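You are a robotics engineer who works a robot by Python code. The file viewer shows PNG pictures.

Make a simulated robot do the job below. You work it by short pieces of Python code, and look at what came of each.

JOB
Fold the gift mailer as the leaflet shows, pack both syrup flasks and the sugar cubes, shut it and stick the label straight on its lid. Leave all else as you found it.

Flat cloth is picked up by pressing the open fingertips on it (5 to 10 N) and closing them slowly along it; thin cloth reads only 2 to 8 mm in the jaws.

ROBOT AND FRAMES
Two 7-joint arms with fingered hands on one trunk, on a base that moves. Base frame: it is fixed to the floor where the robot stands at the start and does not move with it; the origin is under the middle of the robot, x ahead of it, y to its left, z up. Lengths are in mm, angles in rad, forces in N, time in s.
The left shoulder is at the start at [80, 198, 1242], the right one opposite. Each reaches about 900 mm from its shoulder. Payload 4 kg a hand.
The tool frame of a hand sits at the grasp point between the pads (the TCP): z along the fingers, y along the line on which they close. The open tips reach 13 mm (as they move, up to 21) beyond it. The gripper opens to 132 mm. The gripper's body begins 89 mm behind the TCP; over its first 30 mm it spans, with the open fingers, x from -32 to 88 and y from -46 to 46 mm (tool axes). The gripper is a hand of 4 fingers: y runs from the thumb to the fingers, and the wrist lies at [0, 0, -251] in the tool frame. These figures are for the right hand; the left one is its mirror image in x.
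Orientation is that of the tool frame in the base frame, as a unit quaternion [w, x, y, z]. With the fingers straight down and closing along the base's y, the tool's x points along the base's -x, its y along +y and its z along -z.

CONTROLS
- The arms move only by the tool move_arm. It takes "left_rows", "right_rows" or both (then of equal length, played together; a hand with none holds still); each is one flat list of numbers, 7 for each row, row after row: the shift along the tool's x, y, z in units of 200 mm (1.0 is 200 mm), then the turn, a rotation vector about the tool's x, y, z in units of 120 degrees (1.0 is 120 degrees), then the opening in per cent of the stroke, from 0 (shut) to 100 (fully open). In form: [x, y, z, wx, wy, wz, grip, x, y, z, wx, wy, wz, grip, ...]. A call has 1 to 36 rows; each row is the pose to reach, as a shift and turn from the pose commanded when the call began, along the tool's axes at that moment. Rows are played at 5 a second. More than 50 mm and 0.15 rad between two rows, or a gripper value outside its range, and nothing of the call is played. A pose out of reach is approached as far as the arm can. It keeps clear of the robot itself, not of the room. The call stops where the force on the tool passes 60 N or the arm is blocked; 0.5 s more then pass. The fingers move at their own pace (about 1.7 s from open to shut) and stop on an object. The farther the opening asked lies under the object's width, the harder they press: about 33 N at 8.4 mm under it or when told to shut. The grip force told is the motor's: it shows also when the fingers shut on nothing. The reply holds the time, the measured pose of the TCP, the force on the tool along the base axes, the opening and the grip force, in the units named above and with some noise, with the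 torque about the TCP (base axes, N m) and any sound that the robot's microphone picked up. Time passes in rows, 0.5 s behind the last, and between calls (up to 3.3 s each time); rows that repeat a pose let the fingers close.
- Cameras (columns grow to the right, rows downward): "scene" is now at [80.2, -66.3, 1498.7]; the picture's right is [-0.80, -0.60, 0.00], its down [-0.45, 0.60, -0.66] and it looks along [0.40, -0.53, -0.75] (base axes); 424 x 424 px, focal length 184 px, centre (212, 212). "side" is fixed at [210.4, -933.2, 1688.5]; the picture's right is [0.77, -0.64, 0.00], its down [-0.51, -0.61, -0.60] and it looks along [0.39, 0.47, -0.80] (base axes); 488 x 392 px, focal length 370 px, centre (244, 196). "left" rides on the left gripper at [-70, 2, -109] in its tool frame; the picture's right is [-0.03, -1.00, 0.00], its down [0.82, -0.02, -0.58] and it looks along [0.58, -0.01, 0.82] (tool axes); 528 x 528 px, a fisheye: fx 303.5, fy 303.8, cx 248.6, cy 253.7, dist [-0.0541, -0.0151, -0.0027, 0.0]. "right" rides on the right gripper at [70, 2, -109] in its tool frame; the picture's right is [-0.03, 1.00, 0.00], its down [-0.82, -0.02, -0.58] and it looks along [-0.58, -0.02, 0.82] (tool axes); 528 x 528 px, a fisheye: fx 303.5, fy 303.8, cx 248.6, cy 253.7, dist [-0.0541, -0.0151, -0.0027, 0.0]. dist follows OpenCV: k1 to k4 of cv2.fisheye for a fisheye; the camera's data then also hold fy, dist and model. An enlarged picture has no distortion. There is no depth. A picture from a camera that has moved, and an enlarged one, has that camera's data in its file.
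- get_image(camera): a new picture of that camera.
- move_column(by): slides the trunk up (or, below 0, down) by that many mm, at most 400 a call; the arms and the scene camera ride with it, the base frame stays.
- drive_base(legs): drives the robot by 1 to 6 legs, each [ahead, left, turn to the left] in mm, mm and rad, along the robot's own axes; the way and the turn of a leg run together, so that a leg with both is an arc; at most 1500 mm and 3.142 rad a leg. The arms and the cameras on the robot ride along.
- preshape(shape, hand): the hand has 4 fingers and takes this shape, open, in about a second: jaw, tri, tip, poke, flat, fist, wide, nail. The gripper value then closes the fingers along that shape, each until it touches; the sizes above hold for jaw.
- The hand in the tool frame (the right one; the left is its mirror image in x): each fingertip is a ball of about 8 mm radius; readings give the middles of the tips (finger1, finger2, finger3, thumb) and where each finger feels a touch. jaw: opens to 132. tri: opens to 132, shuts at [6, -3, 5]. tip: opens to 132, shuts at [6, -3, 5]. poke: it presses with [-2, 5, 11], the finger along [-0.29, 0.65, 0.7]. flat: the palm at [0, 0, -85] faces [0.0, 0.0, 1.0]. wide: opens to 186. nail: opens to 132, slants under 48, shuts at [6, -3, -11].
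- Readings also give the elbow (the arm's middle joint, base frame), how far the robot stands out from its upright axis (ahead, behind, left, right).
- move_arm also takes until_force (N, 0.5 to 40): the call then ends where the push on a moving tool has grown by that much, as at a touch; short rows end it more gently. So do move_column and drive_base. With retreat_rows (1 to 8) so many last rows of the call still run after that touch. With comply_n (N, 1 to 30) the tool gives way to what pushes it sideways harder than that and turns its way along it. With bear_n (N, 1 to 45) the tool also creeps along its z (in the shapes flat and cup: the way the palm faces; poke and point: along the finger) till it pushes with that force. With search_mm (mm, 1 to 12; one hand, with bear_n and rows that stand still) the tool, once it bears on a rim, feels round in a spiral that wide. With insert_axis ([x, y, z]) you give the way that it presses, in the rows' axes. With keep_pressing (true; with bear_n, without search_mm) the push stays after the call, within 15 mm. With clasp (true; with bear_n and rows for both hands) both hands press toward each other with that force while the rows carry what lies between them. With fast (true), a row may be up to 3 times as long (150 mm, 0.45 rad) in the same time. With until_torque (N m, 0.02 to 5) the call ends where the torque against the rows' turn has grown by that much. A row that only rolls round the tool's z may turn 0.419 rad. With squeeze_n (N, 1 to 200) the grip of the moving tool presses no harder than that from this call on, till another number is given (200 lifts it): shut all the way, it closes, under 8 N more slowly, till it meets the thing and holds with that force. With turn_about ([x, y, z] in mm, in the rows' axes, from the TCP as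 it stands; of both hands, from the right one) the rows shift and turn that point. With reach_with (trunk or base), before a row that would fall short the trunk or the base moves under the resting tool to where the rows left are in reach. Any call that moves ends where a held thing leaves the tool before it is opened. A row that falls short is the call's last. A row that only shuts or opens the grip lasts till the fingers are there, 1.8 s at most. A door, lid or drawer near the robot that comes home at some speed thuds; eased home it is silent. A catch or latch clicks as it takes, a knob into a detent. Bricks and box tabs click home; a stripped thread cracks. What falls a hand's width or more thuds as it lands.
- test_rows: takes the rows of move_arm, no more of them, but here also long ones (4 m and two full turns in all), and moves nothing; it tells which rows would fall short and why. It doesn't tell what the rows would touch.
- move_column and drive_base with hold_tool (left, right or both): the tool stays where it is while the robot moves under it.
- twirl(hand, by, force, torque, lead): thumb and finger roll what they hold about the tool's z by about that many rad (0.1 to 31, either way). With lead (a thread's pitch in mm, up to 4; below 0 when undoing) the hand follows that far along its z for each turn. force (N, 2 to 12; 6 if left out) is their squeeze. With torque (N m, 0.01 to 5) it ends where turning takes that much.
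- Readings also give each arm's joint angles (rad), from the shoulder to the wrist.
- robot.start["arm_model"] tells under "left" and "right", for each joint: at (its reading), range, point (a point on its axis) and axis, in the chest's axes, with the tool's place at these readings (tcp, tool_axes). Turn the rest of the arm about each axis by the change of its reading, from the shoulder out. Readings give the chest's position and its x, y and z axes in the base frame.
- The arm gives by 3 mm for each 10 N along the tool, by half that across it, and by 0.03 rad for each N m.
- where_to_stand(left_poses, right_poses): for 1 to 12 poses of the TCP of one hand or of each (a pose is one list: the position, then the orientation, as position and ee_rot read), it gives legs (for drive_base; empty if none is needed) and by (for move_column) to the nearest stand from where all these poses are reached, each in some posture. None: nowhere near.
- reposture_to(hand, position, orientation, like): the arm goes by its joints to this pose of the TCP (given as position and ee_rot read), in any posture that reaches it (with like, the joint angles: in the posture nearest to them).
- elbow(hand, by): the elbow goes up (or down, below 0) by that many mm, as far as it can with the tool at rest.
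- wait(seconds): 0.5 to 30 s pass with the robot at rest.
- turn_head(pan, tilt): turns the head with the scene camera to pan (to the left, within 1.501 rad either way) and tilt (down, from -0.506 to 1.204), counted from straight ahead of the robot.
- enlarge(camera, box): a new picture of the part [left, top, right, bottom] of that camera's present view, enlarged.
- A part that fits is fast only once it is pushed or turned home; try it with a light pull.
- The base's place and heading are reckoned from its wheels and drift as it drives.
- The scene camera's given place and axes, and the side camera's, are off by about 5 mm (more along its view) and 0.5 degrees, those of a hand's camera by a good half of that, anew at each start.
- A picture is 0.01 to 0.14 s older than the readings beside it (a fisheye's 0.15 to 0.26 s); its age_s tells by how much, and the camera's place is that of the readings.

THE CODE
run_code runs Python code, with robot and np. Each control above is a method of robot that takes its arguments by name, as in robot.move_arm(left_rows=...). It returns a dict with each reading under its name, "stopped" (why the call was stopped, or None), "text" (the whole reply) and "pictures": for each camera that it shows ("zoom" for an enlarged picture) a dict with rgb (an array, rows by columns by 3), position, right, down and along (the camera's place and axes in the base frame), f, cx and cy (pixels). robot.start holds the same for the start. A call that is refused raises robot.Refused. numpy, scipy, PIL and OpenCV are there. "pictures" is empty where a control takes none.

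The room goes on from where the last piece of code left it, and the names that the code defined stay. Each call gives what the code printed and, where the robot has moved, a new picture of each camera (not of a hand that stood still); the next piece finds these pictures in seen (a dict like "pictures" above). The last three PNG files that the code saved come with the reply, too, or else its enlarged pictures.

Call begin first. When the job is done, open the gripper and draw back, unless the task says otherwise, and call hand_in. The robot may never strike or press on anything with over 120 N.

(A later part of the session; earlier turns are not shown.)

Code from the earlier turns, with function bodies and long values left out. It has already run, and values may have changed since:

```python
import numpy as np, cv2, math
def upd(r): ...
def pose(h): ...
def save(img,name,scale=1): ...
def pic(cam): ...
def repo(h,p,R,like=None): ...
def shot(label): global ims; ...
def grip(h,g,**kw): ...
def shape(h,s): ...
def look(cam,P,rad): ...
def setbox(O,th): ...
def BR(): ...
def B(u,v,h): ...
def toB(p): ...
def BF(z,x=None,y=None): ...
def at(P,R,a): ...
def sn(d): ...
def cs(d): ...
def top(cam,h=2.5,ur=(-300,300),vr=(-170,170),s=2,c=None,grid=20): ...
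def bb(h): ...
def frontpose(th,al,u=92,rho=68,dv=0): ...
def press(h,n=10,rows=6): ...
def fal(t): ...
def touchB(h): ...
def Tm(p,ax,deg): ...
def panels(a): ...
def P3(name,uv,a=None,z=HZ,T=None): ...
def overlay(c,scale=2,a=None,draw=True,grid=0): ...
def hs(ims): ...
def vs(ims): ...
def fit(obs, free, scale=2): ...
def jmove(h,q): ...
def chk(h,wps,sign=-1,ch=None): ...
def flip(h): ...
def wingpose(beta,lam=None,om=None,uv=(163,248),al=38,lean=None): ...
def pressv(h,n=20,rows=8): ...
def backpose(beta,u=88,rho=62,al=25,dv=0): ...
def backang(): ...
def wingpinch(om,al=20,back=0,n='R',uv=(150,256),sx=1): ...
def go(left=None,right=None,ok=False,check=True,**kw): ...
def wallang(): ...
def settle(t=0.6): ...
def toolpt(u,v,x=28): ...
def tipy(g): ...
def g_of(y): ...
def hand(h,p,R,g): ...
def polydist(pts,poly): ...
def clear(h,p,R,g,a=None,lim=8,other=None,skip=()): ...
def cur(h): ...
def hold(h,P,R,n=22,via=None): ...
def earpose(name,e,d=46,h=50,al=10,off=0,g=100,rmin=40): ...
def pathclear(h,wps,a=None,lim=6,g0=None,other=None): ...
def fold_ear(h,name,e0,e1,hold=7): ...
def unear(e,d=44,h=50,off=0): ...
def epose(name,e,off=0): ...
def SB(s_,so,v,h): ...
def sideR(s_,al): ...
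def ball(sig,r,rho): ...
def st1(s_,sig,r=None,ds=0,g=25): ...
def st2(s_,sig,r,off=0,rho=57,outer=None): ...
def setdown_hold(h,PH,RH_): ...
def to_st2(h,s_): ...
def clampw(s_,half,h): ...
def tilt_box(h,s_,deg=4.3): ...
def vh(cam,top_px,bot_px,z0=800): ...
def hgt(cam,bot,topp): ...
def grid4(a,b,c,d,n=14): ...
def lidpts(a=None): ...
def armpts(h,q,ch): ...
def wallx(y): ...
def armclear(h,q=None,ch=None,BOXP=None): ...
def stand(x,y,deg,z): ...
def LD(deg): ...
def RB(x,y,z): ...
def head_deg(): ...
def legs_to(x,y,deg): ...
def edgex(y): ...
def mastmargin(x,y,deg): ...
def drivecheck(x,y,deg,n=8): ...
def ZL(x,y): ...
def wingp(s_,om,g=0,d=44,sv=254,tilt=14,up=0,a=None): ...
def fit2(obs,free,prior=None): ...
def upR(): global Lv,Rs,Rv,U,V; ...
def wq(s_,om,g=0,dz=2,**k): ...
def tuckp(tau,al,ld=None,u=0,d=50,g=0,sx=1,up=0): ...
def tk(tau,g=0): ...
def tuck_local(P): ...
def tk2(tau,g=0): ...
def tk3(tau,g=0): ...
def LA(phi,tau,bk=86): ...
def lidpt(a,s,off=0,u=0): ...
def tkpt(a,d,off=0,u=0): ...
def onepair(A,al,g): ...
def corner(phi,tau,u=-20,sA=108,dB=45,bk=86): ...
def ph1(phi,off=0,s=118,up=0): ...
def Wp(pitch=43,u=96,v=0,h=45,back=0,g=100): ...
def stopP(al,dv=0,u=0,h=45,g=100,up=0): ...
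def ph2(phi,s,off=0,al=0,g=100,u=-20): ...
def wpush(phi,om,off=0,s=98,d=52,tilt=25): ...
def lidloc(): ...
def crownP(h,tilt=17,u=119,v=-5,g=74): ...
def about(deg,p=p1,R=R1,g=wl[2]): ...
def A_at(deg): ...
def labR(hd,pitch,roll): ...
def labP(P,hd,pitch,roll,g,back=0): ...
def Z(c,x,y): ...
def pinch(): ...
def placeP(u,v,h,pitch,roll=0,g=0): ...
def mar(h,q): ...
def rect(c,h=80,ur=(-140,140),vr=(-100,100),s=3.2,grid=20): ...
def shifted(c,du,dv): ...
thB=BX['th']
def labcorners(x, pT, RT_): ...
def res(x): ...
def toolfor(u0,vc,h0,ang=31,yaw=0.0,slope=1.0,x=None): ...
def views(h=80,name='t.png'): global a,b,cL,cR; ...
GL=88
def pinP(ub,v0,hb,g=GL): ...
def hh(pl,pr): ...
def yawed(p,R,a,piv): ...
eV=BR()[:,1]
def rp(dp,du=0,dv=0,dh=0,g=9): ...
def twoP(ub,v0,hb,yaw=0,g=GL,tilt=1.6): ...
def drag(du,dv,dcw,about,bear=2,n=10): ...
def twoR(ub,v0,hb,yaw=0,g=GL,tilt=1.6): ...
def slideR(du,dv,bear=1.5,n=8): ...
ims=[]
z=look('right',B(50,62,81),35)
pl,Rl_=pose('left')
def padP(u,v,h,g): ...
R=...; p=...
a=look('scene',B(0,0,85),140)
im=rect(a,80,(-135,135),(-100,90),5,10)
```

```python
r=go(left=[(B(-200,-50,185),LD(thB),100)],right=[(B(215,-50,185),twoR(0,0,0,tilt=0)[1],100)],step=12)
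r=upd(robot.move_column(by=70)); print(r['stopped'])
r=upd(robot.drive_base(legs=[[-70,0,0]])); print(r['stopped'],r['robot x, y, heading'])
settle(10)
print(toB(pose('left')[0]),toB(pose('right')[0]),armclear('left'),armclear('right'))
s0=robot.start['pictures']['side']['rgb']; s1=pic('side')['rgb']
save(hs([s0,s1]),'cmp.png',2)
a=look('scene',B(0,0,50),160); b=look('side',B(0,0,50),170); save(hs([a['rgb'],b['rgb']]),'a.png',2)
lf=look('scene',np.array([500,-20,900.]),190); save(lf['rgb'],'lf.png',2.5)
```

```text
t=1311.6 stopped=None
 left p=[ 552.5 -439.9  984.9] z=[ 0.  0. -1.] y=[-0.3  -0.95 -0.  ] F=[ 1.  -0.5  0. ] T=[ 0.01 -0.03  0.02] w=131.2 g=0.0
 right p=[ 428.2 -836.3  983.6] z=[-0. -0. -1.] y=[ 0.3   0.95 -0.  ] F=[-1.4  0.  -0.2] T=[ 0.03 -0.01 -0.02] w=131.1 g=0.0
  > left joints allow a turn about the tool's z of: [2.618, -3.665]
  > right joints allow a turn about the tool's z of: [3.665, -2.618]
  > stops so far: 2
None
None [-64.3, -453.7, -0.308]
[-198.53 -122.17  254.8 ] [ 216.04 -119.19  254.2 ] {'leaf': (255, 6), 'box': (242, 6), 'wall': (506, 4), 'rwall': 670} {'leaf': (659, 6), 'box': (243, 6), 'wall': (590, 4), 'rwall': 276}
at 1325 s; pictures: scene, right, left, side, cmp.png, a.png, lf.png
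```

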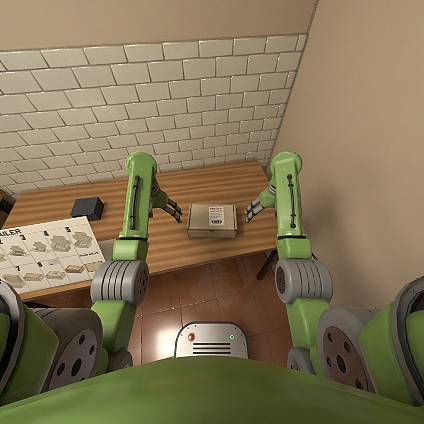

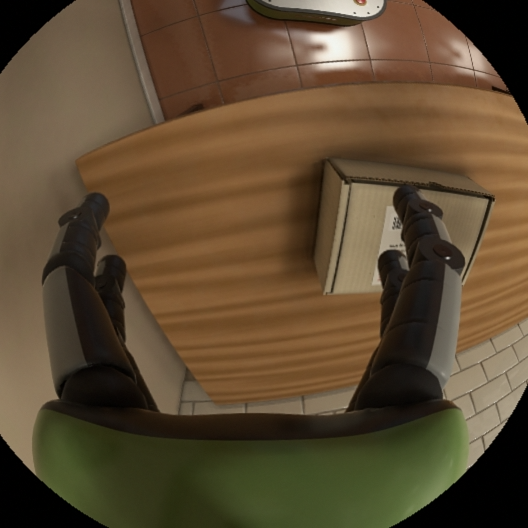

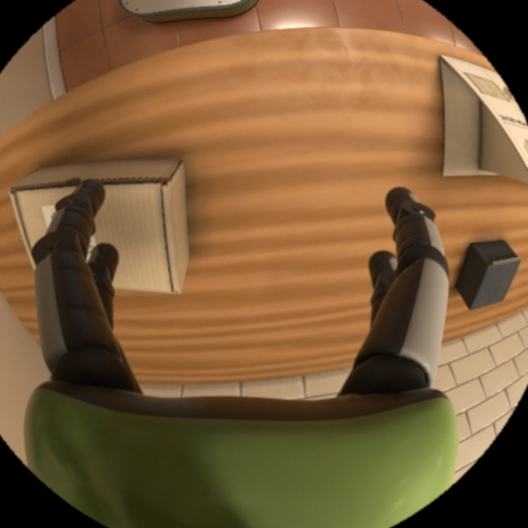

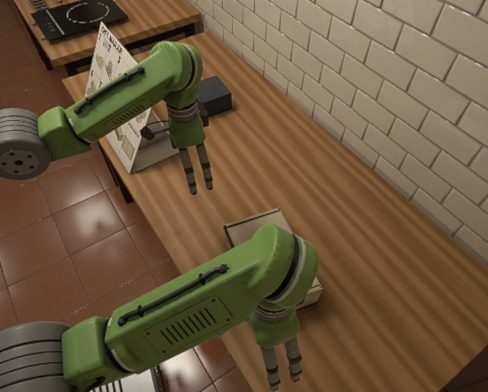

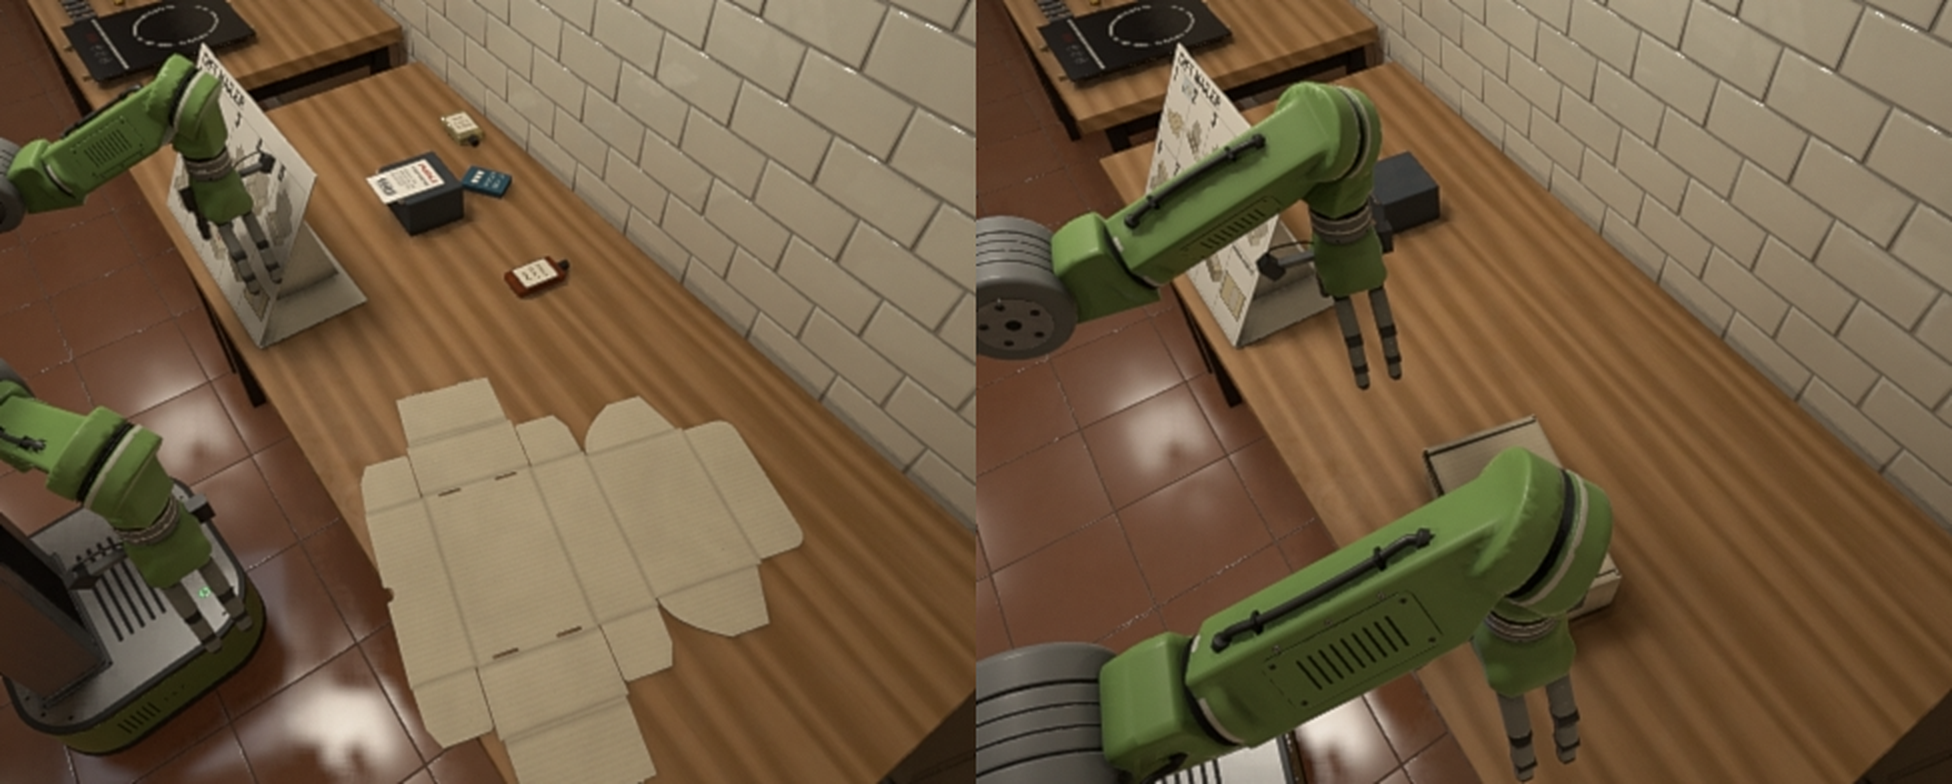

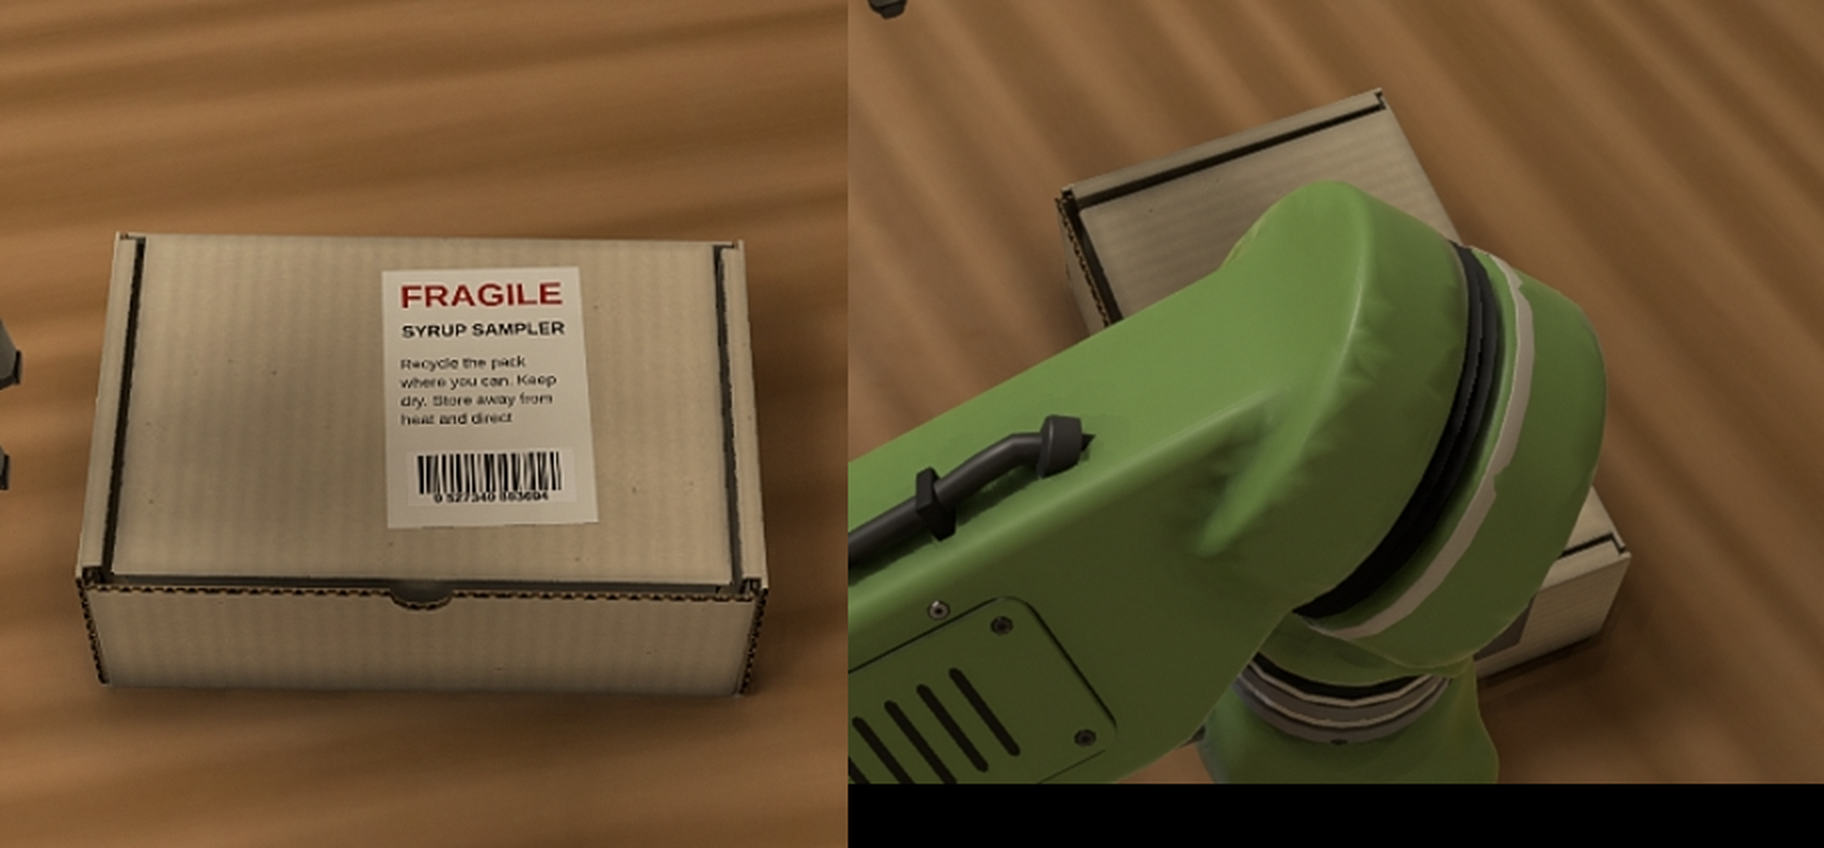

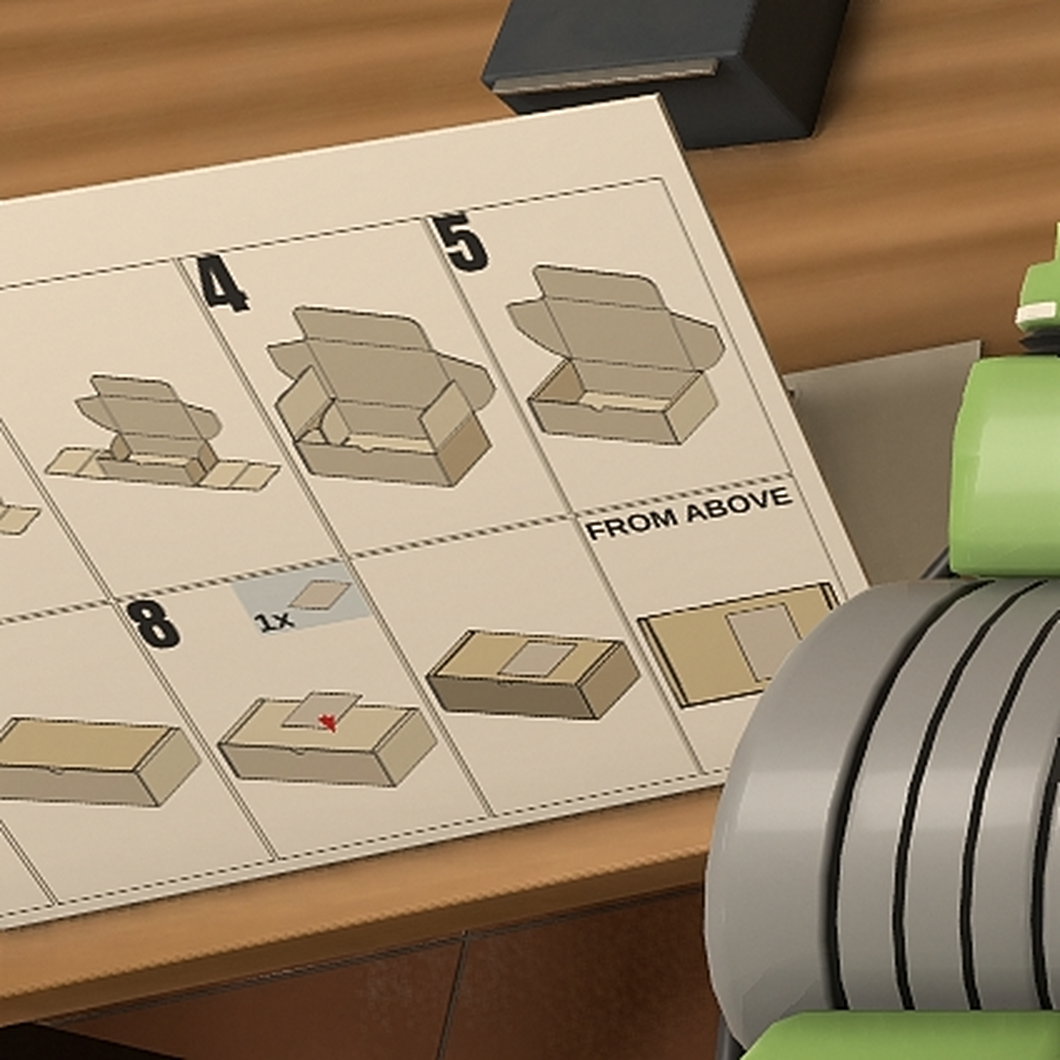

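Request:
hand_in()

```text
Handed in.
```

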